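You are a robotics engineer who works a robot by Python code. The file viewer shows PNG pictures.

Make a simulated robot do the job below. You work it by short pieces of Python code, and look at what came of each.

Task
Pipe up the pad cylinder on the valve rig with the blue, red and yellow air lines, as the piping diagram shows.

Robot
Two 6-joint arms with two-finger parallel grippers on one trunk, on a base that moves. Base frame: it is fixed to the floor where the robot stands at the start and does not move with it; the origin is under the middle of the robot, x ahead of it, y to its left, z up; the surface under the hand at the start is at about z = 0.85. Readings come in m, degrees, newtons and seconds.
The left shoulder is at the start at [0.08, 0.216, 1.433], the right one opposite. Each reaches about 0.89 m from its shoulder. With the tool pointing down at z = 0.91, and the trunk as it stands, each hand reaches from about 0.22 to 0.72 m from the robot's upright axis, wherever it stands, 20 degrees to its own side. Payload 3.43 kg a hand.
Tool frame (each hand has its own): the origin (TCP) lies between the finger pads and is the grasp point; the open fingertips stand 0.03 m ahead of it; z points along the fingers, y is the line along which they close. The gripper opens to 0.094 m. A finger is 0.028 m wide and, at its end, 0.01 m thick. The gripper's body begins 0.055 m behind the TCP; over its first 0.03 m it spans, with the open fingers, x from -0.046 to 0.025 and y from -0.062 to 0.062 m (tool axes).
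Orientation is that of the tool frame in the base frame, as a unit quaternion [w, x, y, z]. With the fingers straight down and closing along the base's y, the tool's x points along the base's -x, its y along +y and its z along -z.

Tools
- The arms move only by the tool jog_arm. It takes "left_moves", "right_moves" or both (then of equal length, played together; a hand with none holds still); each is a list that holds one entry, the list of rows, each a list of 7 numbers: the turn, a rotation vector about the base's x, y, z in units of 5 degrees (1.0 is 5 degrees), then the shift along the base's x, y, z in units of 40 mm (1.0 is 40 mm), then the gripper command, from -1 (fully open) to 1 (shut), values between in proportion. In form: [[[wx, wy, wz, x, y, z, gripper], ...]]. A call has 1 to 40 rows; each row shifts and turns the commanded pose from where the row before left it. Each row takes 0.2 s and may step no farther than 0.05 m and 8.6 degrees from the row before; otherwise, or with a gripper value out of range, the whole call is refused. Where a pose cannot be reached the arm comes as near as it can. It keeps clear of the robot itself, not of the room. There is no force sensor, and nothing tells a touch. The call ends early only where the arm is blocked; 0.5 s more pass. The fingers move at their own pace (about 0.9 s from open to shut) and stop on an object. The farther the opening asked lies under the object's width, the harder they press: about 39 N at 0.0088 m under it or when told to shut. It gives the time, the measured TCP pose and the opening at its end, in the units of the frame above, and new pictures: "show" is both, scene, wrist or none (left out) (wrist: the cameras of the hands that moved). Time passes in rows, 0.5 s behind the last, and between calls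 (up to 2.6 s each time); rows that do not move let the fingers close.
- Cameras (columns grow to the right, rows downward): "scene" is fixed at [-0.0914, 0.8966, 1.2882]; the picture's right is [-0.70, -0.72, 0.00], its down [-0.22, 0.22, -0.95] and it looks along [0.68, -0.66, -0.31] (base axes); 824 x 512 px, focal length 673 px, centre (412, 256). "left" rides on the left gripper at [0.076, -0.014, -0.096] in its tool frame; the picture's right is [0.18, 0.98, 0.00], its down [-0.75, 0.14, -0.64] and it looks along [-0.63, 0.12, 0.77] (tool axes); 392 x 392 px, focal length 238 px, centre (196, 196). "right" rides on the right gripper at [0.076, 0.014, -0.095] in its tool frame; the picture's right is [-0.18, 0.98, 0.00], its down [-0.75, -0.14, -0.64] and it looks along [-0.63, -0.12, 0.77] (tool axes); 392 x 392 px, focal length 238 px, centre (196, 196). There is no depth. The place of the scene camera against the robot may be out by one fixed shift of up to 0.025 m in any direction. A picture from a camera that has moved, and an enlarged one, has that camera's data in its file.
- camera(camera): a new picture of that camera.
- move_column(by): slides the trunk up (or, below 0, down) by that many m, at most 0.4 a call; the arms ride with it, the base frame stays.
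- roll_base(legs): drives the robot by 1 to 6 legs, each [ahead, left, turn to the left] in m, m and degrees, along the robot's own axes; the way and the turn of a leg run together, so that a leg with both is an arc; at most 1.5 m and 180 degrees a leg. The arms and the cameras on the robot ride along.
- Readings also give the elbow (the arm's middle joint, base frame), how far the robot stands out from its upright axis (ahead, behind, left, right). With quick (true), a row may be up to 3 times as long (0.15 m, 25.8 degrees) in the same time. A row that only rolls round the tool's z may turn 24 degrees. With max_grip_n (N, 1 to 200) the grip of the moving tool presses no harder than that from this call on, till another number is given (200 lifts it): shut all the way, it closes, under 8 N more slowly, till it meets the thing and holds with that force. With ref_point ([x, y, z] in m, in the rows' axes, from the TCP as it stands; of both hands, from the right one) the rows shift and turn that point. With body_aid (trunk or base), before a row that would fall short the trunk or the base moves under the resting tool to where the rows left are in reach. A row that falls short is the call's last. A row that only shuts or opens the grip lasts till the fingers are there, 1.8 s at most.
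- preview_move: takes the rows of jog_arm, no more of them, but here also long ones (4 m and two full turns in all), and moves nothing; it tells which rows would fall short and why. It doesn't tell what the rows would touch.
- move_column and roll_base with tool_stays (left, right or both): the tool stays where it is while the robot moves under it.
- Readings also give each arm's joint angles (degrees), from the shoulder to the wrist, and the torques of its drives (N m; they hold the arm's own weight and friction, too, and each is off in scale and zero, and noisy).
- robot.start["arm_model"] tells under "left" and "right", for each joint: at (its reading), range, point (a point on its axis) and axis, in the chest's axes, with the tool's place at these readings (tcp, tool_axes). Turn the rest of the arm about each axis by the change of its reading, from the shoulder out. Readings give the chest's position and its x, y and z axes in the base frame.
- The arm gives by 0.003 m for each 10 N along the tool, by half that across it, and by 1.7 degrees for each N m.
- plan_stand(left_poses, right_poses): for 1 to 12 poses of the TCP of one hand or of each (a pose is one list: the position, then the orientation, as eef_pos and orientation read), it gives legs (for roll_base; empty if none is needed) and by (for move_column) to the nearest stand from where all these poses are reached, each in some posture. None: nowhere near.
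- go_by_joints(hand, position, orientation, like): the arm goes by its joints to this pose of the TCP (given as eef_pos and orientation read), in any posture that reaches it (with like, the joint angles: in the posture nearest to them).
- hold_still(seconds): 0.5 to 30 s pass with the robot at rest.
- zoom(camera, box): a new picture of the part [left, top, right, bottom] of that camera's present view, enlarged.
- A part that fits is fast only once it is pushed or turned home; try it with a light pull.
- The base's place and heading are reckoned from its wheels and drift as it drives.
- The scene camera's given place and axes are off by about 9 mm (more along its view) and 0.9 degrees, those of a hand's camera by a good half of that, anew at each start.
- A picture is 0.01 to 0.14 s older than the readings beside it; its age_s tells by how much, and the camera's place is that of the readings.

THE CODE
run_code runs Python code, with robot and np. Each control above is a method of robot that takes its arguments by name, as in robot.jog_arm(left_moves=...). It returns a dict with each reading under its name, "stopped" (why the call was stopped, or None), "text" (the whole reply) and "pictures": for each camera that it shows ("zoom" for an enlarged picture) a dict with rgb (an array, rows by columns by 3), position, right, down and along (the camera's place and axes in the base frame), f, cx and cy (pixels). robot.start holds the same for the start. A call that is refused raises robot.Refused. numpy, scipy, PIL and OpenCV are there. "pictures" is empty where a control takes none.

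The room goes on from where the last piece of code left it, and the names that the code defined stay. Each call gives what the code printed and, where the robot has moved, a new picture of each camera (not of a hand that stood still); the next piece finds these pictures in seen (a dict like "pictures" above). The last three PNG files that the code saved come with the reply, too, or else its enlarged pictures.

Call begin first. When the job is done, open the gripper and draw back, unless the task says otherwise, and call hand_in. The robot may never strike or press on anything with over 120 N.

Request:
begin()

```text
The code runs in /workdir/runs/start0.
t: 0.0
left_eef_pos: [0.5426, 0.2541, 1.001]
left_orientation: [0.0, 0.0, 1.0, 0.001]
left_opening: 0.0938
left_joint angles: [4.8, 20.2, 0.0, 94.6, 0.0, -114.7, -4.8]
left_joint torques: [-0.31, 12.04, 0.38, 4.78, 0.07, -0.04, -0.04]
left_elbow: [0.2407, 0.2274, 1.1077]
right_eef_pos: [0.592, -0.1748, 0.9996]
right_orientation: [0.0, 0.0, 1.0, 0.0]
right_opening: 0.0942
right_joint angles: [-4.5, 28.0, 0.0, 82.2, 0.0, -110.1, 4.5]
right_joint torques: [0.21, 22.48, 0.19, 6.18, 0.0, -0.06, -0.06]
right_elbow: [0.2833, -0.1986, 1.1261]
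trunk travel left (down, up): [-0.765, 0.075]
robot x, y, heading: [0.0001, 0.0015, -0.2]
stands out: [0.638, 0.332, 0.316, 0.304]
chest position: [0.0006, -0.0009, 1.4338]
chest axes: [[1.0, 0.0, -0.0003], [0.0, 1.0, 0.0], [0.0003, 0.0, 1.0]]
at 0 s; pictures: scene, right, left
```

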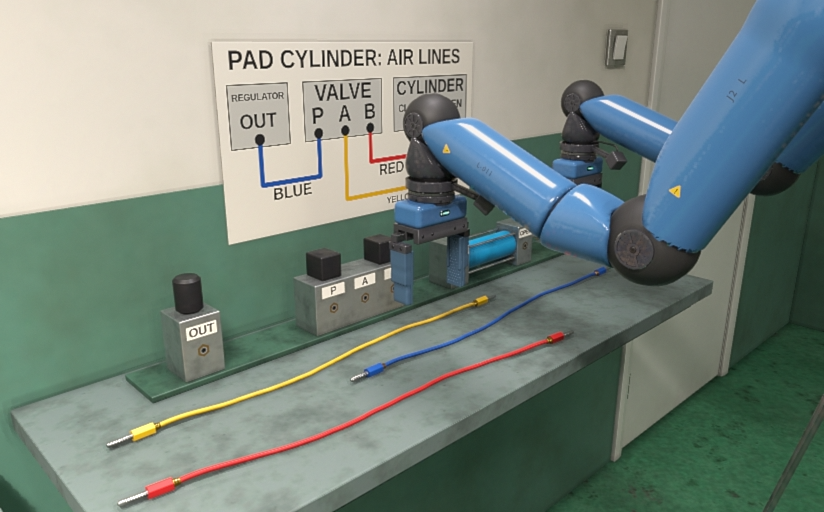

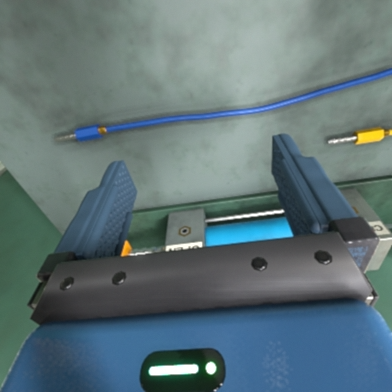

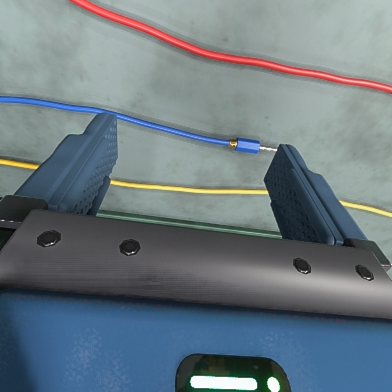

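```python
import json
from PIL import Image
print(robot.start.keys())
print(json.dumps(robot.start["arm_model"], default=lambda o: np.asarray(o).tolist()))
for k,p in robot.start["pictures"].items():
    print(k,{a:(b if a!='rgb' else b.shape) for a,b in p.items()})
r=robot.zoom(camera="scene", box=[200,30,490,250])
r=robot.zoom(camera="scene", box=[140,220,420,400])
r=robot.zoom(camera="scene", box=[400,190,640,350])
```

```text
dict_keys(['stopped', 'text', 't', 'left_eef_pos', 'left_orientation', 'left_opening', 'left_joint angles', 'left_joint torques', 'left_elbow', 'right_eef_pos', 'right_orientation', 'right_opening', 'right_joint angles', 'right_joint torques', 'right_elbow', 'trunk travel left (down, up)', 'robot x, y, heading', 'stands out', 'chest position', 'chest axes', 'pictures', 'arm_model'])
{"left": {"at": [4.79, 20.15, 0.0, 94.58, 0.0, -114.73, -4.78], "range": [[-107.0, 107.0], [-66.0, 124.0], [0.0, 0.0], [2.0, 147.0], [-164.0, 164.0], [-115.0, 115.0], [-172.0, 172.0]], "point": [[0.0796, 0.2156, 0.1021], [0.0796, 0.2156, 0.0002], [0.117, 0.2187, -0.1018], [0.2388, 0.2289, -0.3272], [0.3462, 0.2379, -0.3183], [0.5416, 0.2543, -0.2279], [0.5416, 0.2543, -0.2979]], "axis": [[-0.0003, 0.0, 1.0], [0.0834, -0.9965, 0.0], [0.0, 0.0, 0.0], [0.0834, -0.9965, 0.0], [-0.905, -0.0758, -0.4187], [0.0835, -0.9965, 0.0], [-0.0003, -0.0001, 1.0]], "slides": [false, false, false, false, false, false, false], "tcp": [0.5416, 0.2543, -0.4329], "tool_axes": [[-1.0, -0.0001, -0.0003], [-0.0001, 1.0, 0.0001], [0.0003, 0.0001, -1.0]]}, "right": {"at": [-4.5, 27.95, 0.0, 82.19, -0.01, -110.14, 4.48], "range": [[-107.0, 107.0], [-66.0, 124.0], [0.0, 0.0], [2.0, 147.0], [-164.0, 164.0], [-115.0, 115.0], [-172.0, 172.0]], "point": [[0.0796, -0.2157, 0.1021], [0.0796, -0.2157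, 0.0002], [0.1304, -0.2117, -0.0958], [0.2817, -0.1998, -0.3025], [0.3895, -0.1913, -0.3022], [0.5916, -0.1754, -0.2278], [0.5916, -0.1754, -0.2978]], "axis": [[0.0003, 0.0, -1.0], [0.0785, -0.9969, 0.0], [0.0, 0.0, 0.0], [0.0785, -0.9969, 0.0], [0.9359, 0.0737, 0.3446], [0.0784, -0.9969, 0.0001], [0.0003, -0.0001, -1.0]], "slides": [false, false, false, false, false, false, false], "tcp": [0.5916, -0.1754, -0.4328], "tool_axes": [[-1.0, -0.0003, -0.0003], [-0.0003, 1.0, -0.0001], [0.0003, -0.0001, -1.0]]}}
scene {'position': array([-0.0914,  0.8966,  1.2882]), 'right': array([-0.699 , -0.7151,  0.    ]), 'down': array([-0.2221,  0.2171, -0.9505]), 'along': array([ 0.6797, -0.6644, -0.3106]), 'f': 673.2, 'cx': 412.0, 'cy': 256.0, 'age_s': 0.038, 'rgb': (512, 824, 3)}
right {'position': array([ 0.5168, -0.1609,  1.0953]), 'right': array([ 1.84e-01,  9.83e-01, -3.00e-04]), 'down': array([ 0.7534, -0.1409,  0.6422]), 'along': array([ 0.6313, -0.1184, -0.7665]), 'f': 237.5, 'cx': 196.0, 'cy': 196.0, 'age_s': 0.017, 'rgb': (392, 392, 3)}
left {'position': array([0.4647, 0.2406, 1.0964]), 'right': array([-0.1825,  0.9832, -0.0013]), 'down': array([0.7533, 0.1406, 0.6425]), 'along': array([ 0.6318,  0.1162, -0.7664]), 'f': 237.5, 'cx': 196.0, 'cy': 196.0, 'age_s': 0.033, 'rgb': (392, 392, 3)}
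at 0 s; pictures: 002_zoom.png, 003_zoom.png, 004_zoom.png
```

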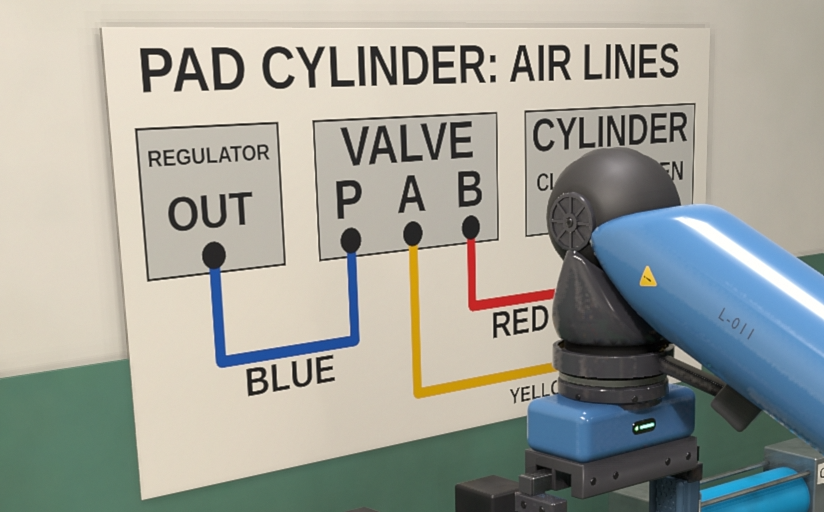

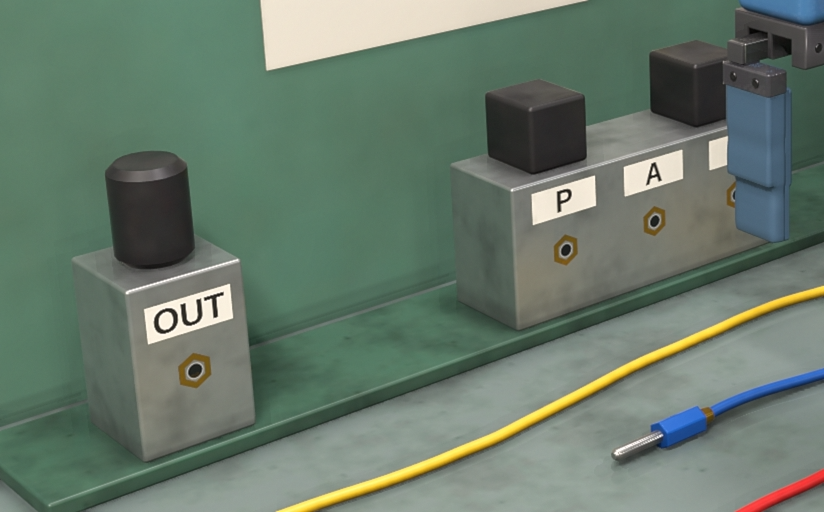

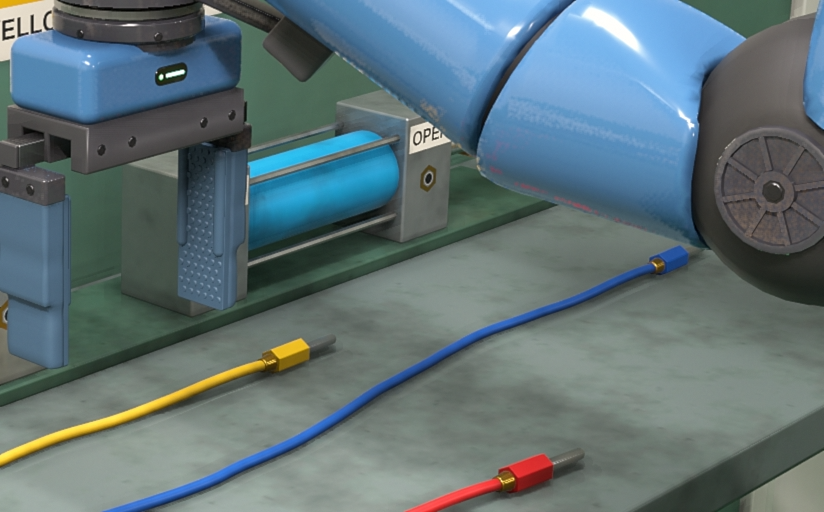

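```python
from scipy.spatial.transform import Rotation as Rot
import cv2, time
np.set_printoptions(precision=4, suppress=True, linewidth=160)
def ray(p,u,v):
    d=np.array(p['along'])+np.array(p['right'])*(u-p['cx'])/p['f']+np.array(p['down'])*(v-p['cy'])/p['f']
    return np.array(p['position']), d/np.linalg.norm(d)
def onplane(p,u,v,val=0.85,ax=2):
    o,d=ray(p,u,v); return o+d*(val-o[ax])/d[ax]
def proj(p,X):
    d=np.array(X)-np.array(p['position']); z=d@np.array(p['along'])
    return np.array([p['cx']+p['f']*(d@np.array(p['right']))/z, p['cy']+p['f']*(d@np.array(p['down']))/z])
def tri(rs):
    A=np.zeros((3,3));b=np.zeros(3)
    for o,d in rs:
        M=np.eye(3)-np.outer(d,d);A+=M;b+=M@o
    X=np.linalg.solve(A,b)
    return X,[float(np.linalg.norm(np.cross(X-o,d))) for o,d in rs]
S0=robot.start['pictures']['scene']
for n,(u,v) in dict(yL=(144,431),yLtip=(107,445),yR=(481,300),bL=(374,371),bLtip=(351,379),bR=(599,271),rL=(161,488),rLtip=(118,504),rR=(556,337),
   outFL=(190,380),outFR=(226,364),valFL=(317,335),tabFR=(712,281),tabBL=(12,410),plateL=(127,376),plateLF=(154,395)).items():
    print(n,onplane(S0,u,v,0.855))
L0=robot.start['pictures']['left'];R0=robot.start['pictures']['right']
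print(tri([ray(S0,374,371),ray(L0,248,146)]))
print(tri([ray(S0,481,300),ray(R0,371,135)]))
print(tri([ray(S0,596,272),ray(R0,88,133)]))
print(tri([ray(S0,524.6,245.5),ray(R0,185,231)]))
```

```text
yL [0.6079 0.6455 0.855 ]
yLtip [0.6093 0.6869 0.855 ]
yR [0.5984 0.0557 0.855 ]
bL [0.5325 0.359  0.855 ]
bLtip [0.537  0.3957 0.855 ]
bR [ 0.5361 -0.2239  0.855 ]
rL [0.495  0.6774 0.855 ]
rLtip [0.5007 0.7182 0.855 ]
rR [0.4218 0.09   0.855 ]
outFL [0.684 0.55  0.855]
outFR [0.6918 0.4925 0.855 ]
valFL [0.6806 0.3445 0.855 ]
tabFR [ 0.3594 -0.3245  0.855 ]
tabBL [0.7653 0.7409 0.855 ]
plateL [0.7533 0.6051 0.855 ]
plateLF [0.6793 0.6013 0.855 ]
(array([0.5843, 0.3245, 0.8285]), [0.009293124897692942, 0.009293124897692786])
(array([0.6565, 0.0048, 0.8373]), [0.017171458152849258, 0.017171458152848963])
(array([ 0.6129, -0.3265,  0.81  ]), [0.010932037468118973, 0.010932037468119429])
(array([ 0.7277, -0.2213,  0.8789]), [0.017725305250819074, 0.017725305250819123])
at 0 s; pictures: none, as the robot has not moved
```

```python
R0m=np.diag([-1.,1.,-1.])
def ori(yaw=0,pitch=0,roll=0):
    return (Rot.from_euler('z',yaw,degrees=True)*Rot.from_euler('x',roll,degrees=True)*Rot.from_euler('y',-pitch,degrees=True)).as_matrix()@R0m
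def q2R(q): return Rot.from_quat([q[1],q[2],q[3],q[0]]).as_matrix()
def R2q(R):
    q=Rot.from_matrix(R).as_quat(); return [float(q[3]),float(q[0]),float(q[1]),float(q[2])]
ST=dict(robot.start)
GR={'left':-1.0,'right':-1.0}
def upd(r):
    for k,v in r.items():
        if k not in('pictures','text'): ST[k]=v
    return r
def pose(h): return np.array(ST[h+'_eef_pos'],float), q2R(ST[h+'_orientation'])
def mkrows(p0,Ra,p1,Rb,g,step=0.03,ang=6.0,n=None):
    rv=Rot.from_matrix(Rb@Ra.T).as_rotvec(degrees=True); d=np.array(p1)-p0
    if n is None: n=max(1,int(np.ceil(np.linalg.norm(d)/step-1e-9)),int(np.ceil(np.linalg.norm(rv)/ang-1e-9)))
    return [[*map(float,rv/n/5),*map(float,d/n/0.04),float(g)] for _ in range(n)]
def path_rows(h,wps,g=None,step=0.03,ang=6.0):
    p,R=pose(h); rows=[]
    if g is None: g=GR[h]
    for (p1,R1) in wps:
        if p1 is None: p1=p
        if R1 is None: R1=R
        rows+=mkrows(p,R,p1,R1,g,step,ang); p,R=np.array(p1,float),R1
    return rows
def status(h):
    p,R=pose(h); f=-R[:,0]
    yv=R[:,1]; yaw=np.degrees(np.arctan2(-yv[0],yv[1])); fw=np.array([np.cos(np.radians(yaw)),np.sin(np.radians(yaw)),0])
    pit=np.degrees(np.arctan2(R[:,2]@fw,-R[2,2]))
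    print(h,'t',ST['t'],p,'yaw %.1f pitch %.1f roll %.1f'%(yaw,pit,np.degrees(np.arcsin(yv[2]))),'open',ST[h+'_opening'],'q',ST[h+'_joint angles'],'stop',ST['stopped'])
def go(h,wps,g=None,step=0.03,ang=6.0,show='none',**kw):
    rows=path_rows(h,wps,g,step,ang)
    if g is not None: GR[h]=g
    for i in range(0,len(rows),40):
        r=upd(robot.jog_arm(**{h+'_moves':[rows[i:i+40]]},show=show,**kw))
        if r['stopped']: print('STOPPED',r['stopped']); break
    status(h); return r
def prev(h,wps):
    rows=path_rows(h,wps,None,0.05,8.5)
    r=robot.preview_move(**{h+'_moves':[rows[:40]]}); print(r['text']); return r
prev('left',[([0.46,0.22,1.0],ori(0,30))])
prev('right',[([0.52,-0.2,1.0],ori(0,30))])
```

```text
every row is in reach
every row is in reach
at 0 s; pictures: scene
```

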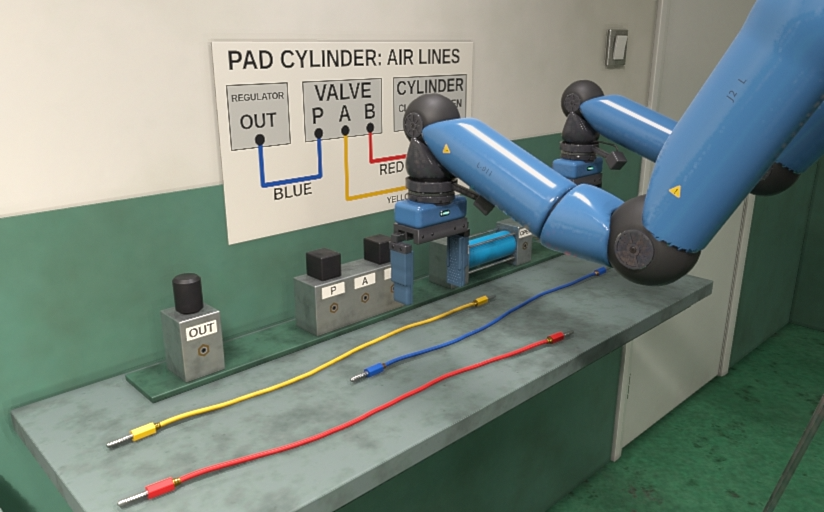

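```python
go('left',[([0.46,0.22,1.0],ori(0,30))])
go('right',[([0.52,-0.2,1.0],ori(0,30))])
print(ST['left_elbow'],ST['right_elbow'])
```

```text
left t 1.8 [0.4591 0.2189 0.9981] yaw -0.0 pitch 29.8 roll 0.0 open 0.0938 q [1.0, -9.6, 0.0, 125.9, 0.6, -86.5, -0.8] stop None
right t 4.0 [ 0.5208 -0.2018  0.9993] yaw 0.1 pitch 30.2 roll -0.3 open 0.0942 q [-2.5, -0.1, 0.0, 116.3, -1.4, -86.1, 2.1] stop None
[0.0549, 0.2141, 1.0676] [0.1151, -0.2147, 1.069]
at 4 s; pictures: scene, right, left
```

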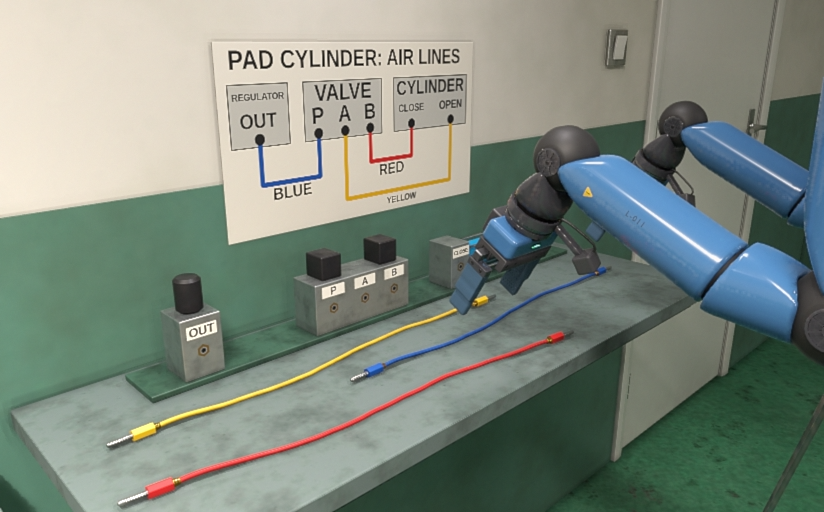

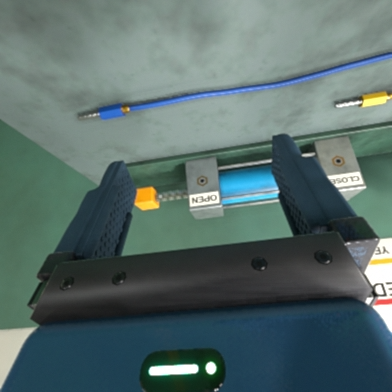

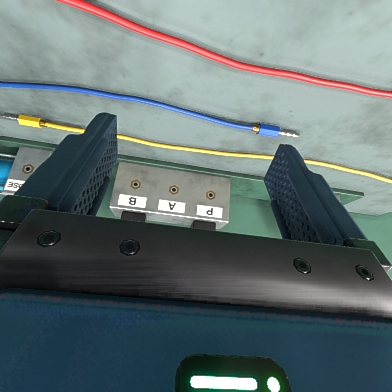

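```python
L1=seen['left'];R1=seen['right'];S1=seen['scene']
def zoom(cam,u,v,w,h=None):
    if h is None: h=w if cam!='scene' else w*512/824
    W,H=(824,512) if cam=='scene' else (392,392)
    l=int(round(min(max(u-w/2,0),W-w))); t=int(round(min(max(v-h/2,0),H-h)))
    r=robot.zoom(camera=cam,box=[l,t,int(l+w),int(t+round(h))]); return r['pictures']['zoom']
z1=zoom('left',173,190,130); z2=zoom('scene',150,465,140); z3=zoom('scene',200,345,140)
for z in(z1,z2,z3): print({a:(b if a!='rgb' else b.shape) for a,b in z.items()})
print(tri([ray(L1,270,131),ray(L0,248,146)]))
print(tri([ray(R1,112,112),ray(R0,88,133)]))
print(tri([ray(R1,202,181),ray(R0,185,231)]))
print(tri([ray(R1,374,99),ray(R0,371,135),ray(L1,30,121)]))
print(tri([ray(R1,338,161),ray(L1,27,169)]))
```

```text
{'position': array([0.3443, 0.206 , 1.0449]), 'right': array([-0.1604,  0.9827, -0.0929]), 'down': array([0.3372, 0.143 , 0.9305]), 'along': array([ 0.9277,  0.1179, -0.3543]), 'f': 716.2, 'cx': 265.4, 'cy': 214.1, 'age_s': 0.027, 'rgb': (392, 392, 3)}
{'position': array([-0.0914,  0.8966,  1.2882]), 'right': array([-0.699 , -0.7151,  0.    ]), 'down': array([-0.2221,  0.2171, -0.9505]), 'along': array([ 0.6797, -0.6644, -0.3106]), 'f': 3961.6, 'cx': 1953.9, 'cy': -976.9, 'age_s': 0.032, 'rgb': (512, 824, 3)}
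{'position': array([-0.0914,  0.8966,  1.2882]), 'right': array([-0.699 , -0.7151,  0.    ]), 'down': array([-0.2221,  0.2171, -0.9505]), 'along': array([ 0.6797, -0.6644, -0.3106]), 'f': 3961.6, 'cx': 1659.6, 'cy': -270.7, 'age_s': 0.032, 'rgb': (512, 824, 3)}
(array([0.5823, 0.3226, 0.8516]), [5.240140575190398e-05, 5.2401405751958476e-05])
(array([ 0.6045, -0.2954,  0.8597]), [0.0014746061853628217, 0.0014746061853628436])
(array([ 0.7292, -0.2162,  0.9016]), [0.0020192273139085937, 0.0020192273139086063])
(array([0.6616, 0.0015, 0.8551]), [0.0044558902334518894, 0.0032145247315492394, 0.007337778060433465])
(array([ 0.733 , -0.0244,  0.8965]), [0.003870352466062751, 0.00387035246606284])
at 4 s; pictures: 011_zoom.png, 012_zoom.png, 013_zoom.png
```

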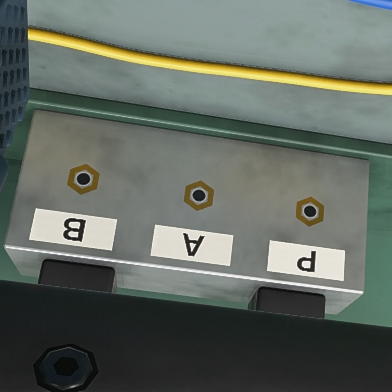

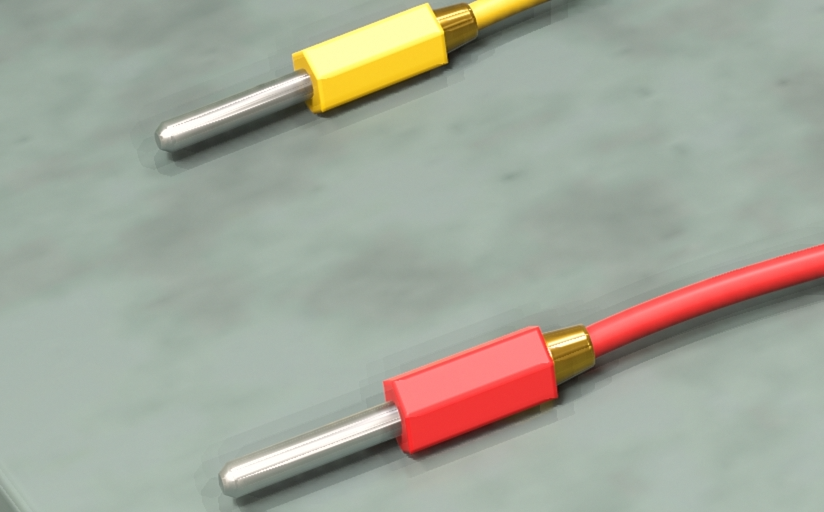

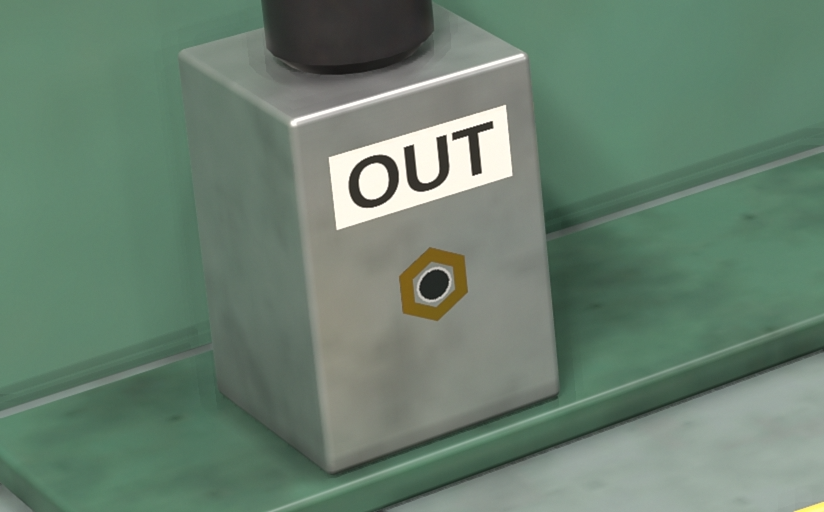

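```python
PORT={}
for n,(u,v) in dict(B=(83,178),A=(199,195),P=(310,211)).items():
    PORT[n]=onplane(z1,u,v,0.731,0)
PORT['OPEN']=np.array([0.7292,-0.2162,0.9016]);PORT['CLOSE']=np.array([0.733,-0.0244,0.8965])
print(PORT)
for n,(u,v) in dict(OUT=(203.5,350),P=(334,307.5),A=(364.5,297.5),B=(394,288.5)).items(): print(n,onplane(S1,u,v,0.70,0),onplane(S1,u,v,0.731,0))
def find_port(z,uv=None,dbg=False):
    im=z['rgb'].astype(np.float32); H,W=im.shape[:2]
    if uv is None: uv=(W/2,H/2)
    b=cv2.GaussianBlur(im,(0,0),1.2)
    s=b.sum(2)+1e-3
    br=((b[...,0]-b[...,2])/s>0.16)&(b[...,0]>b[...,1]*1.08)&(b[...,1]>b[...,2]*1.2)&(s>60)
    cs,hi=cv2.findContours(br.astype(np.uint8),cv2.RETR_CCOMP,cv2.CHAIN_APPROX_NONE)
    best=None
    if hi is None: return None
    for i,c in enumerate(cs):
        if hi[0][i][3]!=-1 or hi[0][i][2]==-1: continue
        A=cv2.contourArea(c)
        if A<150: continue
        if A/cv2.contourArea(cv2.convexHull(c))<0.9: continue
        m=np.zeros((H,W),np.uint8); cv2.drawContours(m,[c],-1,1,-1)
        fr=(br&(m>0)).sum()/m.sum()
        if not 0.4<fr<0.85: continue
        ys,xs=np.nonzero(m); c0=np.array([xs.mean(),ys.mean()])
        g=b.mean(2); inner=(m>0)&~br
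        lo=np.percentile(g[inner],10); hi_=np.percentile(g[inner],85)
        dk=(inner&(g<(lo+hi_)/2)).astype(np.uint8)
        n,lab,stt,cen=cv2.connectedComponentsWithStats(dk)
        if n<2: continue
        k=1+np.argmax(stt[1:,4]); c1=cen[k]
        d=np.linalg.norm(c0-uv)
        if best is None or d<best[0]: best=(d,c0+0.5,c1+0.5,A,stt[k,4])
    return best
print(find_port(z1,(83,178)),find_port(z1,(199,195)),find_port(z3,(433,284)))
```

```text
{'B': array([0.731 , 0.1493, 0.8915]), 'A': array([0.731 , 0.2155, 0.8914]), 'P': array([0.731 , 0.2813, 0.8912]), 'OPEN': array([ 0.7292, -0.2162,  0.9016]), 'CLOSE': array([ 0.733 , -0.0244,  0.8965])}
OUT [0.7    0.5192 0.8827] [0.731  0.5044 0.8668]
P [0.7    0.2954 0.8803] [0.731  0.2719 0.8643]
A [0.7    0.2322 0.8797] [0.731  0.2061 0.8637]
B [0.7    0.166  0.8779] [0.731  0.1374 0.8619]
(np.float64(0.5444237800471411), array([ 83.4869, 179.0443]), array([ 83.5, 179. ]), 646.0, np.int32(102)) (np.float64(0.5475386043047502), array([198.9765, 195.6605]), array([198.9184, 195.5714]), 576.0, np.int32(98)) (np.float64(0.22083463123499172), array([433.4902, 284.2794]), array([434.199 , 284.6433]), 3567.0, np.int32(628))
at 4 s; pictures: none, as the robot has not moved
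```

```python
PORT['OUT']=np.array([0.731,0.51,0.895])
OBS=[]
def camd(z): return {k:(np.array(v) if k in('position','right','down','along') else v) for k,v in z.items() if k!='rgb'}
def observe(cam,names=None,w=66):
    full=robot.camera(camera=cam)['pictures'][cam]; out=[]
    for n in (names or PORT):
        X=PORT[n]
        if (X-full['position'])@full['along']<0.03: continue
        u,v=proj(full,X)
        W,H=(824,512) if cam=='scene' else (392,392)
        if not(8<u<W-8 and 8<v<(H-8 if cam=='scene' else 270)): continue
        z=zoom(cam,u,v,w if cam!='scene' else 138); uv=proj(z,X); b=find_port(z,uv)
        if b is None or b[0]/z['f']*np.linalg.norm(X-full['position'])>0.022: continue
        c=(b[1]+b[2])/2
        o=dict(cam=cam,name=n,xn=np.array([(c[0]-z['cx'])/z['f'],(c[1]-z['cy'])/z['f']]),c=camd(full),pose=pose(cam) if cam!='scene' else None,view=ST['t'])
        OBS.append(o); out.append((n,np.round(c-uv,1).tolist(),np.round(b[1]-b[2],1).tolist()))
    print(cam,out); return full
t0=time.time()
observe('left');observe('right');observe('scene')
for (x,y,z,ya,pi,ro) in [(0.60,0.22,0.97,0,30,0),(0.58,0.10,0.97,30,30,0),(0.60,0.35,0.97,-30,30,0),(0.60,0.48,0.97,0,30,0)]:
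    go('left',[([x,y,z],ori(ya,pi,ro))]); observe('left')
print(time.time()-t0)
```

```text
left [('B', [1.0, 2.1], [-0.0, 0.1]), ('A', [0.1, 1.3], [-0.1, 0.4]), ('P', [0.2, 1.0], [-0.4, 0.1]), ('CLOSE', [6.9, -14.1], [0.3, 0.6])]
right [('OPEN', [-5.3, 2.9], [0.0, 0.5]), ('CLOSE', [4.7, 16.8], [-0.4, 0.4])]
scene []
left t 5.5 [0.5997 0.2203 0.9685] yaw -0.1 pitch 30.0 roll 0.1 open 0.0938 q [0.7, 10.7, 0.0, 97.2, 0.1, -77.8, -0.7] stop None
left [('A', [-4.0, 3.0], [-0.0, 0.9]), ('P', [-2.3, 2.5], [-0.7, 0.6])]
left t 7.3 [0.5804 0.0998 0.9735] yaw 30.1 pitch 30.1 roll -0.2 open 0.0938 q [-22.2, 14.9, 0.0, 92.2, -23.4, -87.6, 49.2] stop None
left [('B', [-0.1, 9.9], [-1.2, 0.4]), ('A', [-2.4, 6.4], [-1.0, 0.0]), ('P', [-3.1, 5.2], [-1.1, -0.9])]
left t 10.0 [0.5991 0.3501 0.9706] yaw -30.0 pitch 30.2 roll -0.1 open 0.0938 q [23.4, 18.9, 0.0, 85.8, 23.9, -86.0, -51.0] stop None
left [('A', [-6.2, 6.1], [0.4, 0.8]), ('P', [-4.3, 6.2], [0.9, 0.3])]
left t 11.7 [0.6014 0.4802 0.9693] yaw 0.1 pitch 29.8 roll -0.0 open 0.0938 q [32.3, 23.4, 0.0, 78.9, 15.8, -77.1, -32.4] stop None
left [('OUT', [-14.8, -17.6], [-0.3, 0.3])]
30.290955305099487
at 12 s; pictures: scene, left, 045_zoom.png, 046_zoom.png, 049_zoom.png
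```

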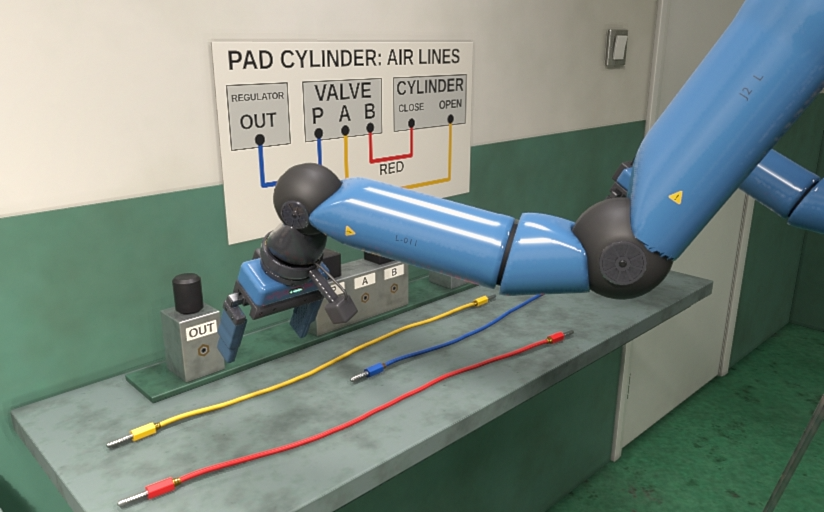

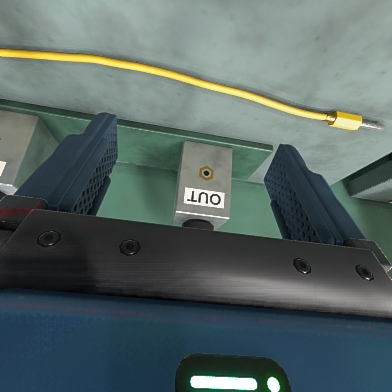

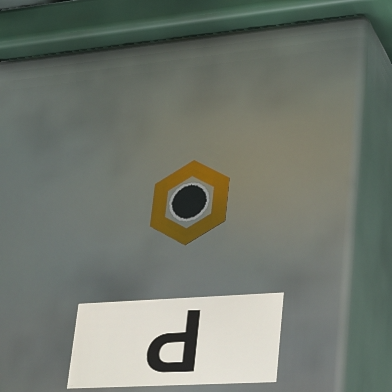

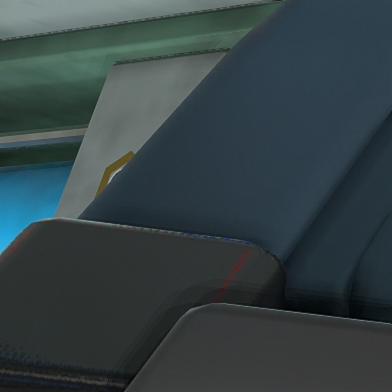

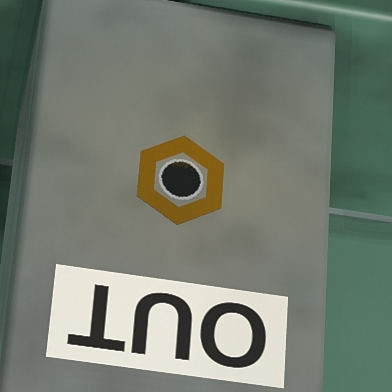

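```python
PORT['OUT']=np.array([0.731,0.507,0.892])
for (x,y,z,ya,pi,ro) in [(0.62,0.45,0.96,35,25,0),(0.62,0.55,0.96,-35,25,0),(0.62,0.50,0.96,0,25,20),(0.55,0.42,1.04,0,10,0),(0.60,0.25,0.97,0,25,-25),(0.60,0.22,0.97,0,25,25),(0.64,0.21,0.94,0,28,0),(0.60,0.22,1.05,0,0,0),(0.62,0.13,0.96,10,30,0),(0.62,0.02,0.96,-10,30,0)]:
    go('left',[([x,y,z],ori(ya,pi,ro))]); observe('left')
go('left',[([0.52,0.42,1.02],ori(0,30,0))]); observe('left')
```

```text
left t 13.4 [0.6204 0.4484 0.9588] yaw 35.1 pitch 24.9 roll 0.1 open 0.0938 q [21.4, 24.7, 0.0, 76.4, -6.0, -76.9, 13.7] stop None
left [('OUT', [-7.8, -4.6], [-1.7, 0.4])]
left t 16.4 [0.6197 0.5529 0.9611] yaw -35.1 pitch 25.3 roll -0.2 open 0.0938 q [39.6, 48.9, 0.0, 33.9, 25.1, -77.1, -79.2] stop None
left [('OUT', [-6.9, 0.4], [1.2, 1.0])]
left t 18.2 [0.6194 0.4991 0.9583] yaw -0.2 pitch 26.2 roll 20.2 open 0.0938 q [25.7, 24.4, 0.0, 74.8, -6.2, -68.2, -29.6] stop None
left [('OUT', [13.8, -0.5], [-0.8, -0.7])]
left t 19.7 [0.5508 0.4199 1.0398] yaw 0.1 pitch 10.0 roll 0.1 open 0.0938 q [25.1, 24.6, 0.0, 94.6, 4.4, -109.9, -23.1] stop None
left [('OUT', [4.7, -3.3], [-0.3, 1.0])]
left t 21.4 [0.5989 0.248  0.9677] yaw -0.1 pitch 27.3 roll -24.9 open 0.0938 q [14.4, 14.9, 0.0, 89.7, 28.5, -84.4, -6.6] stop None
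left [('B', [-15.4, -2.2], [0.1, 0.6]), ('A', [-15.3, -3.2], [-0.3, 1.2]), ('P', [-14.2, -3.4], [-0.5, 0.5]), ('CLOSE', [-3.1, -20.5], [0.4, 1.3])]
left t 23.6 [0.6001 0.2212 0.9729] yaw 0.2 pitch 27.4 roll 24.9 open 0.0938 q [-9.6, 14.1, 0.0, 91.7, -26.8, -83.3, 1.9] stop None
left [('A', [17.5, 3.6], [0.0, 0.9]), ('P', [17.4, 1.7], [-0.4, 0.8]), ('OUT', [18.6, -9.3], [-0.4, 0.9])]
left t 25.1 [0.6424 0.2107 0.9399] yaw -0.3 pitch 27.9 roll 0.2 open 0.0938 q [-0.7, 17.8, 0.0, 82.9, -0.4, -72.8, 0.4] stop None
left [('B', [5.8, 11.1], [1.0, 1.1]), ('A', [6.3, 8.9], [-0.2, 1.2]), ('P', [8.6, 8.0], [-0.8, 1.1])]
left t 26.5 [0.6007 0.2196 1.0435] yaw -0.1 pitch 1.4 roll 0.0 open 0.0938 q [0.4, 30.4, 0.0, 86.3, 0.0, -115.2, -0.5] stop None
left [('B', [-5.4, -9.4], [-0.5, 1.3]), ('A', [-2.9, -10.4], [0.1, 1.5]), ('P', [-0.1, -10.9], [-0.6, 1.2]), ('OUT', [10.7, -15.9], [-0.3, 1.1])]
left t 28.2 [0.621  0.1293 0.9576] yaw 9.9 pitch 29.9 roll -0.3 open 0.0938 q [-13.1, 15.8, 0.0, 88.4, -11.4, -76.5, 23.0] stop None
left [('B', [14.8, 10.9], [-1.0, 0.8]), ('A', [12.7, 7.7], [-0.8, 0.5])]
left t 29.7 [0.6193 0.0208 0.9622] yaw -9.7 pitch 30.6 roll 0.3 open 0.0938 q [-22.3, 19.1, 0.0, 84.0, -6.9, -73.2, 12.8] stop None
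left [('CLOSE', [29.5, -16.0], [0.4, 1.0])]
left t 33.1 [0.52   0.4195 1.0175] yaw 0.0 pitch 29.9 roll -0.4 open 0.0938 q [31.2, 9.4, 0.0, 108.2, 15.2, -91.5, -27.1] stop None
left [('A', [-21.1, 1.9], [-0.0, 0.8]), ('OUT', [-3.2, -0.3], [-0.2, -2.5])]
at 33 s; pictures: scene, left, 102_zoom.png, 103_zoom.png, 104_zoom.png
```

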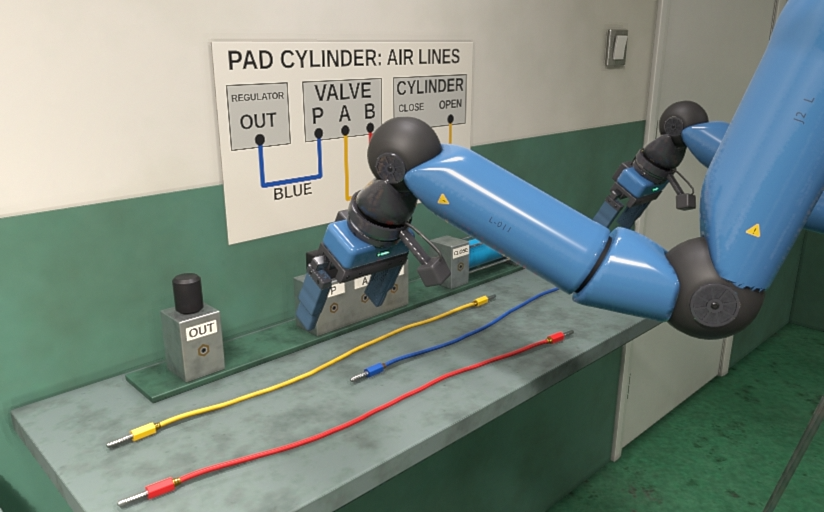

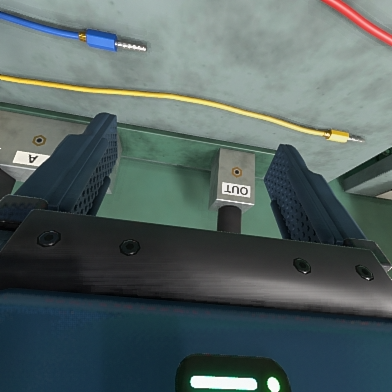

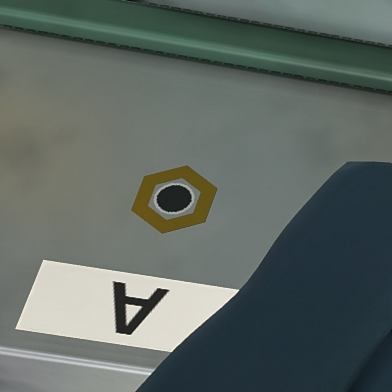

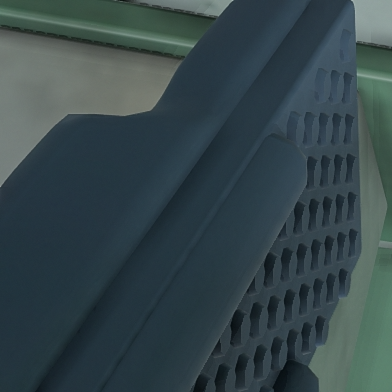

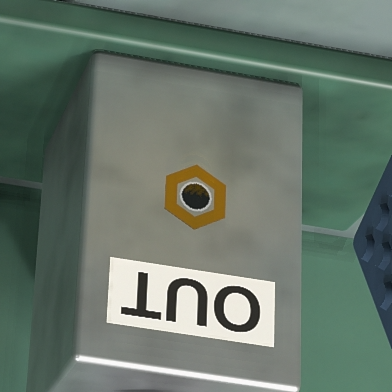

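```python
for (x,y,z,ya,pi,ro) in [(0.62,-0.21,0.96,0,30,0),(0.62,-0.28,0.96,35,25,0),(0.62,-0.15,0.96,-35,25,0),(0.62,-0.21,0.97,0,25,25),(0.62,-0.21,0.97,0,25,-25),(0.56,-0.12,1.04,0,10,0),(0.62,-0.09,0.96,35,25,0),(0.64,-0.03,0.94,0,28,0),(0.62,0.04,0.96,-30,25,0),(0.60,0.12,0.97,25,25,0),(0.62,0.15,0.96,0,30,0)]:
    go('right',[([x,y,z],ori(ya,pi,ro))]); observe('right')
go('right',[([0.52,-0.2,1.02],ori(0,30,0))]); observe('right')
```

```text
right t 35.0 [ 0.6214 -0.2081  0.961 ] yaw 0.0 pitch 29.5 roll 0.1 open 0.0942 q [-0.8, 14.0, 0.0, 91.4, -0.2, -75.8, 0.8] stop None
right [('OPEN', [0.9, 8.1], [0.2, 1.0])]
right t 36.6 [ 0.6207 -0.2811  0.9566] yaw 35.1 pitch 25.5 roll 0.4 open 0.0942 q [14.0, 21.2, 0.0, 81.8, 19.1, -86.1, -47.4] stop None
right [('OPEN', [-9.6, -5.2], [-1.1, 0.8])]
right t 39.5 [ 0.6193 -0.1491  0.9593] yaw -35.1 pitch 24.8 roll -0.2 open 0.0942 q [-13.9, 21.2, 0.0, 82.3, -18.6, -87.1, 47.3] stop None
right [('OPEN', [-0.3, 3.4], [1.4, 0.5])]
right t 41.6 [ 0.619  -0.2109  0.9717] yaw 0.2 pitch 27.2 roll 24.8 open 0.0942 q [9.2, 17.1, 0.0, 87.5, 26.6, -82.1, -2.1] stop None
right [('OPEN', [9.9, 8.2], [0.3, 1.0]), ('CLOSE', [21.1, 16.5], [-0.2, 1.2])]
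right t 43.8 [ 0.6203 -0.2108  0.9716] yaw -0.4 pitch 27.6 roll -25.4 open 0.0942 q [-10.6, 17.3, 0.0, 86.7, -27.6, -81.9, 3.6] stop None
right [('OPEN', [-9.7, 2.5], [0.0, 1.0])]
right t 45.2 [ 0.5585 -0.1191  1.038 ] yaw -0.0 pitch 10.2 roll 0.0 open 0.0942 q [-12.3, 20.7, 0.0, 100.5, -2.2, -111.2, 11.3] stop None
right [('OPEN', [14.5, 1.4], [0.2, 0.8])]
right t 47.1 [ 0.6214 -0.0902  0.9622] yaw 35.3 pitch 25.0 roll 0.4 open 0.0942 q [-9.1, 20.3, 0.0, 83.8, 11.1, -81.7, -25.4] stop None
right [('CLOSE', [38.5, 26.9], [-3.8, -2.6])]
right t 48.8 [ 0.6394 -0.0284  0.9414] yaw -0.1 pitch 27.9 roll 0.1 open 0.0942 q [-21.8, 23.9, 0.0, 73.6, -10.4, -71.6, 22.9] stop None
right [('OPEN', [66.1, -5.8], [0.9, 1.0]), ('CLOSE', [40.6, 20.9], [0.6, 0.9])]
right t 50.5 [0.6189 0.0389 0.9586] yaw -29.9 pitch 25.2 roll -0.1 open 0.0942 q [-32.6, 33.6, 0.0, 61.6, -22.4, -83.5, 62.8] stop None
right [('CLOSE', [29.2, 3.2], [1.3, 0.6])]
right t 53.1 [0.6011 0.1202 0.9704] yaw 24.9 pitch 24.9 roll -0.2 open 0.0942 q [-34.1, 30.4, 0.0, 69.3, -4.1, -75.0, 9.4] stop None
right [('B', [23.9, 40.3], [-0.7, 0.8]), ('A', [7.5, 36.9], [-0.5, 0.6]), ('CLOSE', [101.1, 19.7], [0.1, 1.2])]
right t 54.7 [0.6196 0.1506 0.9587] yaw 0.1 pitch 29.8 roll 0.2 open 0.0942 q [-39.8, 38.0, 0.0, 52.7, -19.9, -68.1, 43.6] stop None
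right [('B', [29.3, 51.7], [0.0, 0.5]), ('P', [-10.1, 64.1], [-0.0, 1.0]), ('CLOSE', [72.9, 11.1], [0.7, 0.7])]
right t 57.8 [ 0.5215 -0.2004  1.0182] yaw -0.1 pitch 30.3 roll 0.0 open 0.0942 q [-2.4, 1.1, 0.0, 118.6, -1.3, -89.5, 2.3] stop None
right [('OPEN', [-3.7, 7.6], [0.0, 0.7]), ('CLOSE', [4.6, 22.2], [-2.7, -2.0])]
at 58 s; pictures: scene, right, 152_zoom.png, 155_zoom.png, 156_zoom.png
```

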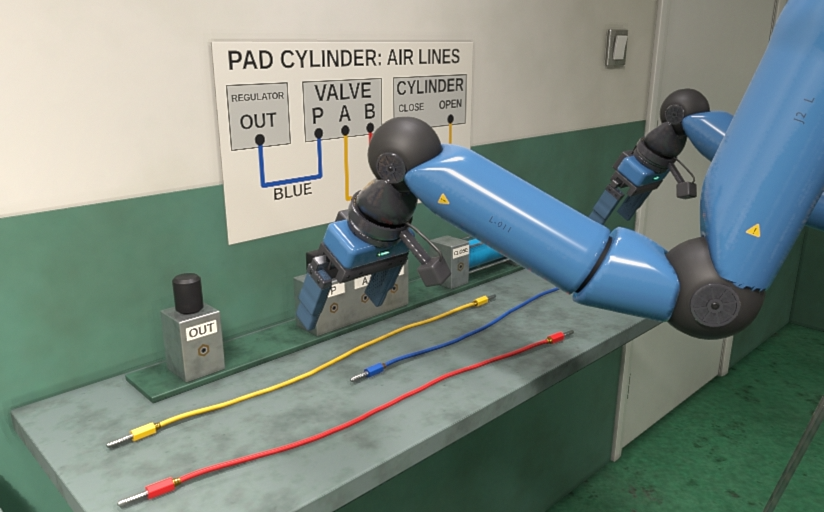

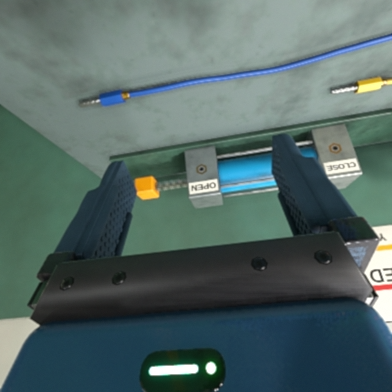

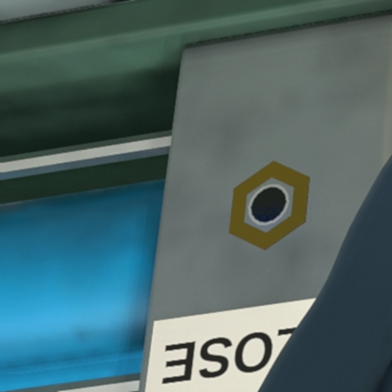

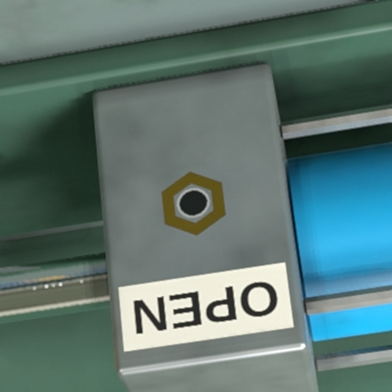

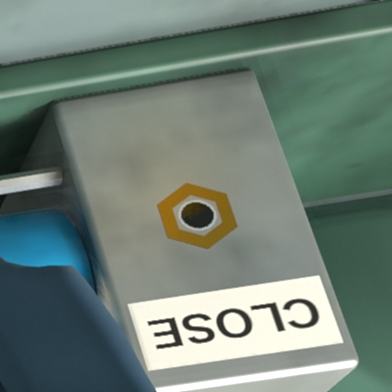

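```python
from scipy.optimize import least_squares
names=list(PORT)
def cmat(c): 
    M=np.c_[c['right'],c['down'],c['along']]; U,_,Vt=np.linalg.svd(M); return U@Vt
def corr(c,d):
    M=cmat(c); return np.array(c['position'])+M@d[:3], M@Rot.from_rotvec(d[3:6]).as_matrix()
def resid(x,pr=True):
    out=[]
    for o in OBS:
        if o['cam']=='scene': continue
        d=x[0:6] if o['cam']=='left' else x[6:12]
        p,M=corr(o['c'],d); X=x[12+3*names.index(o['name']):][:3]
        Y=M.T@(X-p); e=(Y[:2]/Y[2]-o['xn'])*Y[2]*1000
        out+=list(e)
    if pr: out+=list(x[0:3]/0.005*0.4)+list(x[6:9]/0.005*0.4)+list(x[3:6]/0.01*0.4)+list(x[9:12]/0.01*0.4)
    return np.array(out)
x0=np.r_[np.zeros(12),np.concatenate([PORT[n] for n in names])]
sol=least_squares(resid,x0,loss='soft_l1',f_scale=1.0,x_scale=0.001)
x=sol.x
print('left',x[:3]*1000,np.degrees(x[3:6]));print('right',x[6:9]*1000,np.degrees(x[9:12]))
for i,n in enumerate(names): print(n,x[12+3*i:15+3*i])
e=resid(x,False).reshape(-1,2); print('rms',e.std(0))
for o,ee in zip(OBS,e): print(o['cam'],o['view'],o['name'],np.round(ee,2))
print(ST['robot x, y, heading'],ST['chest position'],ST['chest axes'])
```

```text
left [-2.6493  5.539   0.2893] [-0.3825  0.4077  0.1407]
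right [ -3.2013  -0.5541 -13.2876] [-0.2095  0.1762 -0.1034]
B [0.7309 0.1513 0.9008]
A [0.7302 0.2158 0.9011]
P [0.7304 0.2811 0.9008]
OPEN [ 0.7322 -0.2189  0.9007]
CLOSE [ 0.7322 -0.0189  0.9007]
OUT [0.7302 0.5063 0.9005]
rms [0.6454 0.4941]
left 4.0 B [-0.51  0.16]
left 4.0 A [-1.2  0.1]
left 4.0 P [-1.18  0.01]
left 4.0 CLOSE [0.18 0.39]
right 4.0 OPEN [0.68 0.05]
right 4.0 CLOSE [0.21 0.17]
left 5.5 A [0.7  0.41]
left 5.5 P [0.74 0.44]
left 7.3 B [ 0.79 -0.44]
left 7.3 A [ 0.73 -0.44]
left 7.3 P [ 0.71 -0.64]
left 10.0 A [-0.3  -0.42]
left 10.0 P [-0.1 -0.3]
left 11.7 OUT [-0.36  0.04]
left 13.4 OUT [0.97 0.63]
left 16.4 OUT [ 0.56 -0.11]
left 18.2 OUT [-0.34  0.06]
left 19.7 OUT [-0.98 -1.18]
left 21.4 B [-0.56  0.23]
left 21.4 A [-0.92  0.04]
left 21.4 P [-0.56  0.33]
left 21.4 CLOSE [-0.62  0.18]
left 23.6 A [ 0.29 -0.08]
left 23.6 P [ 0.34 -0.06]
left 23.6 OUT [-0.35  0.42]
left 25.1 B [ 0.05 -0.09]
left 25.1 A [-0.39 -0.03]
left 25.1 P [-0.27 -0.  ]
left 26.5 B [1.31 0.69]
left 26.5 A [0.83 0.45]
left 26.5 P [1.12 0.64]
left 26.5 OUT [0.81 0.9 ]
left 28.2 B [-0.92 -0.38]
left 28.2 A [-1.29 -0.28]
left 29.7 CLOSE [ 0.17 -0.55]
left 33.1 A [ 0.44 -0.43]
left 33.1 OUT [-0.01 -0.92]
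right 35.0 OPEN [-0.3  -0.06]
right 36.6 OPEN [-0.02  0.62]
right 39.5 OPEN [0.74 0.  ]
right 41.6 OPEN [-0.45  0.35]
right 41.6 CLOSE [-0.99  1.01]
right 43.8 OPEN [-0.07  0.26]
right 45.2 OPEN [-0.65 -0.35]
right 47.1 CLOSE [ 0.01 -1.38]
right 48.8 OPEN [-0.28 -0.5 ]
right 48.8 CLOSE [ 0.59 -0.5 ]
right 50.5 CLOSE [0.22 0.91]
right 53.1 B [0.59 0.33]
right 53.1 A [0.4  0.35]
right 53.1 CLOSE [0.13 0.57]
right 54.7 B [-0.47 -0.37]
right 54.7 P [-0.92 -0.43]
right 54.7 CLOSE [-0.56 -0.15]
right 57.8 OPEN [ 0.4  -0.36]
right 57.8 CLOSE [ 0.44 -0.64]
[0.0001, 0.0015, -0.2] [0.0007, -0.0013, 1.433] [[1.0, 0.0, -0.0002], [0.0, 1.0, -0.0001], [0.0002, 0.0001, 1.0]]
at 58 s; pictures: none, as the robot has not moved
```

```python
views=sorted({(o['cam'],o['view']) for o in OBS if o['cam']!='scene'})
def resid2(x,usef):
    out=[]; nP=3*len(names)
    for o in OBS:
        if o['cam']=='scene': continue
        k=0 if o['cam']=='left' else 1
        p,M=corr(o['c'],x[6*k:6*k+6]); X=x[12+3*names.index(o['name']):][:3]
        vi=views.index((o['cam'],o['view'])); dv=x[14+nP+6*vi:][:6]
        Rv=Rot.from_rotvec(dv[3:]).as_matrix(); t=o['pose'][0]
        p=t+dv[:3]+Rv@(p-t); M=Rv@M
        Y=M.T@(X-p); fs=1+x[12+nP+k]*usef
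        out+=list((Y[:2]/Y[2]*fs-o['xn'])*1410/0.7)
    out+=list(x[0:3]/0.007)+list(x[6:9]/0.007)+list(x[3:6]/0.01)+list(x[9:12]/0.01)+list(x[12+nP:14+nP]/0.03)
    dv=x[14+nP:].reshape(-1,6); out+=list((dv[:,:3]/0.0005).ravel())+list((dv[:,3:]/np.radians(0.12)).ravel())
    return np.array(out)
for usef in (1,0):
    xx0=np.r_[x,0,0,np.zeros(6*len(views))]
    s2=least_squares(resid2,xx0,args=(usef,),loss='soft_l1',f_scale=2.0,x_scale=0.001,max_nfev=20)
    y=s2.x; print('cost',s2.cost,'f',y[30:32])
    print('left',y[:3]*1000,np.degrees(y[3:6]));print('right',y[6:9]*1000,np.degrees(y[9:12]))
    for i,n in enumerate(names): print(n,y[12+3*i:15+3*i])
    dv=y[32:].reshape(-1,6); print(dv[:,:3].std(0)*1000,np.degrees(dv[:,3:].std(0)))
    C=np.linalg.inv(s2.jac.T@s2.jac); print('sd',np.sqrt(np.diag(C))[:32]*1000)
```

```text
cost 28.58692619951325 f [ 0.0082 -0.0051]
left [-2.3967  6.0386 -0.9632] [-0.2293  0.3747  0.1688]
right [ -1.7029  -0.5339 -11.9526] [-0.1692 -0.0698 -0.1155]
B [0.7308 0.1514 0.9008]
A [0.7306 0.2162 0.9008]
P [0.7305 0.2811 0.9007]
OPEN [ 0.7321 -0.2187  0.9005]
CLOSE [ 0.7318 -0.0188  0.9007]
OUT [0.7303 0.5063 0.9003]
[0.1942 0.3722 0.3404] [0.051  0.0466 0.058 ]
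sd [0.7952 0.8797 1.5783 2.4449 1.8634 1.2909 0.807  1.1387 2.2758 3.4414 2.2325 1.3913 0.5032 0.5671 0.6261 0.4924 0.5719 0.6376 0.5016 0.5826 0.6506 0.6271
 0.5998 0.734  0.6054 0.5707 0.6855 0.6915 0.6514 0.7648 4.9895 8.506 ]
cost 30.086834588341247 f [-0.  0.]
left [-2.5994  6.0434  1.4154] [-0.2386  0.4117  0.1702]
right [ -1.761   -0.4986 -13.239 ] [-0.1726 -0.0709 -0.1149]
B [0.731  0.1514 0.9008]
A [0.7307 0.2162 0.9008]
P [0.7306 0.2811 0.9007]
OPEN [ 0.7321 -0.2187  0.9006]
CLOSE [ 0.732  -0.0189  0.9007]
OUT [0.7301 0.5063 0.9005]
[0.2305 0.3745 0.344 ] [0.0489 0.0466 0.0604]
sd [ 0.7817  0.8695  0.5854  2.4407  1.8202  1.2913  0.8014  1.139   0.5551  3.447   2.2172  1.3955  0.4931  0.5658  0.6234  0.4865  0.5706  0.6353  0.4982
  0.5822  0.6487  0.6249  0.5989  0.7295  0.5848  0.5569  0.6745  0.6849  0.648   0.7531 30.     30.    ]
at 58 s; pictures: none, as the robot has not moved
```

```python
CAL={'left':y[0:6].copy(),'right':y[6:12].copy(),'scene':np.zeros(6)}
for i,n in enumerate(names): PORT[n]=y[12+3*i:15+3*i].copy()
def fix(p,cam):
    pos,M=corr(p,CAL[cam]); q=dict(p); q.update(position=pos,right=M[:,0],down=M[:,1],along=M[:,2]); return q
def snap(cam): return fix(robot.camera(camera=cam)['pictures'][cam],cam)
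def zf(cam,u,v,w,h=None): return fix(zoom(cam,u,v,w,h),cam)
SO=[]
for n,(u,v) in dict(OUT=(203.5,350),A=(364.5,297.5),B=(394,288.5),CLOSE=(461,267)).items():
    z=zoom('scene',u,v,138); W=z['rgb'].shape
    uv=np.array([z['cx']+(u-412)*z['f']/673.2,z['cy']+(v-256)*z['f']/673.2]); b=find_port(z,uv); print(n,b)
    if b is not None: SO.append((PORT[n],np.array([(b[1][0]-z['cx'])/z['f'],(b[1][1]-z['cy'])/z['f']])))
SO.append((PORT['OPEN'],np.array([(400+428*240/824-412)/673.2,(190+178*240/824-256)/673.2])))
za=zf('scene',345,275,138); zb=zf('scene',520,320,138); zc=zf('scene',375,365,138)
```

```text
OUT (np.float64(1.4017473604035484), array([415.8996, 257.8541]), array([416.2743, 256.9903]), 3675.0, np.int32(567))
A (np.float64(192.08676994191399), array([227.623 , 315.2553]), array([228.35  , 315.2275]), 2341.5, np.int32(400))
B (np.float64(375.7226725839679), array([ 54.9648, 368.8173]), array([ 55.6303, 368.7581]), 2333.5, np.int32(399))
CLOSE (np.float64(3.739629367498828), array([409.3279, 254.5029]), array([410.0088, 254.7035]), 1298.0, np.int32(226))
at 58 s; pictures: 162_zoom.png, 163_zoom.png, 164_zoom.png
```

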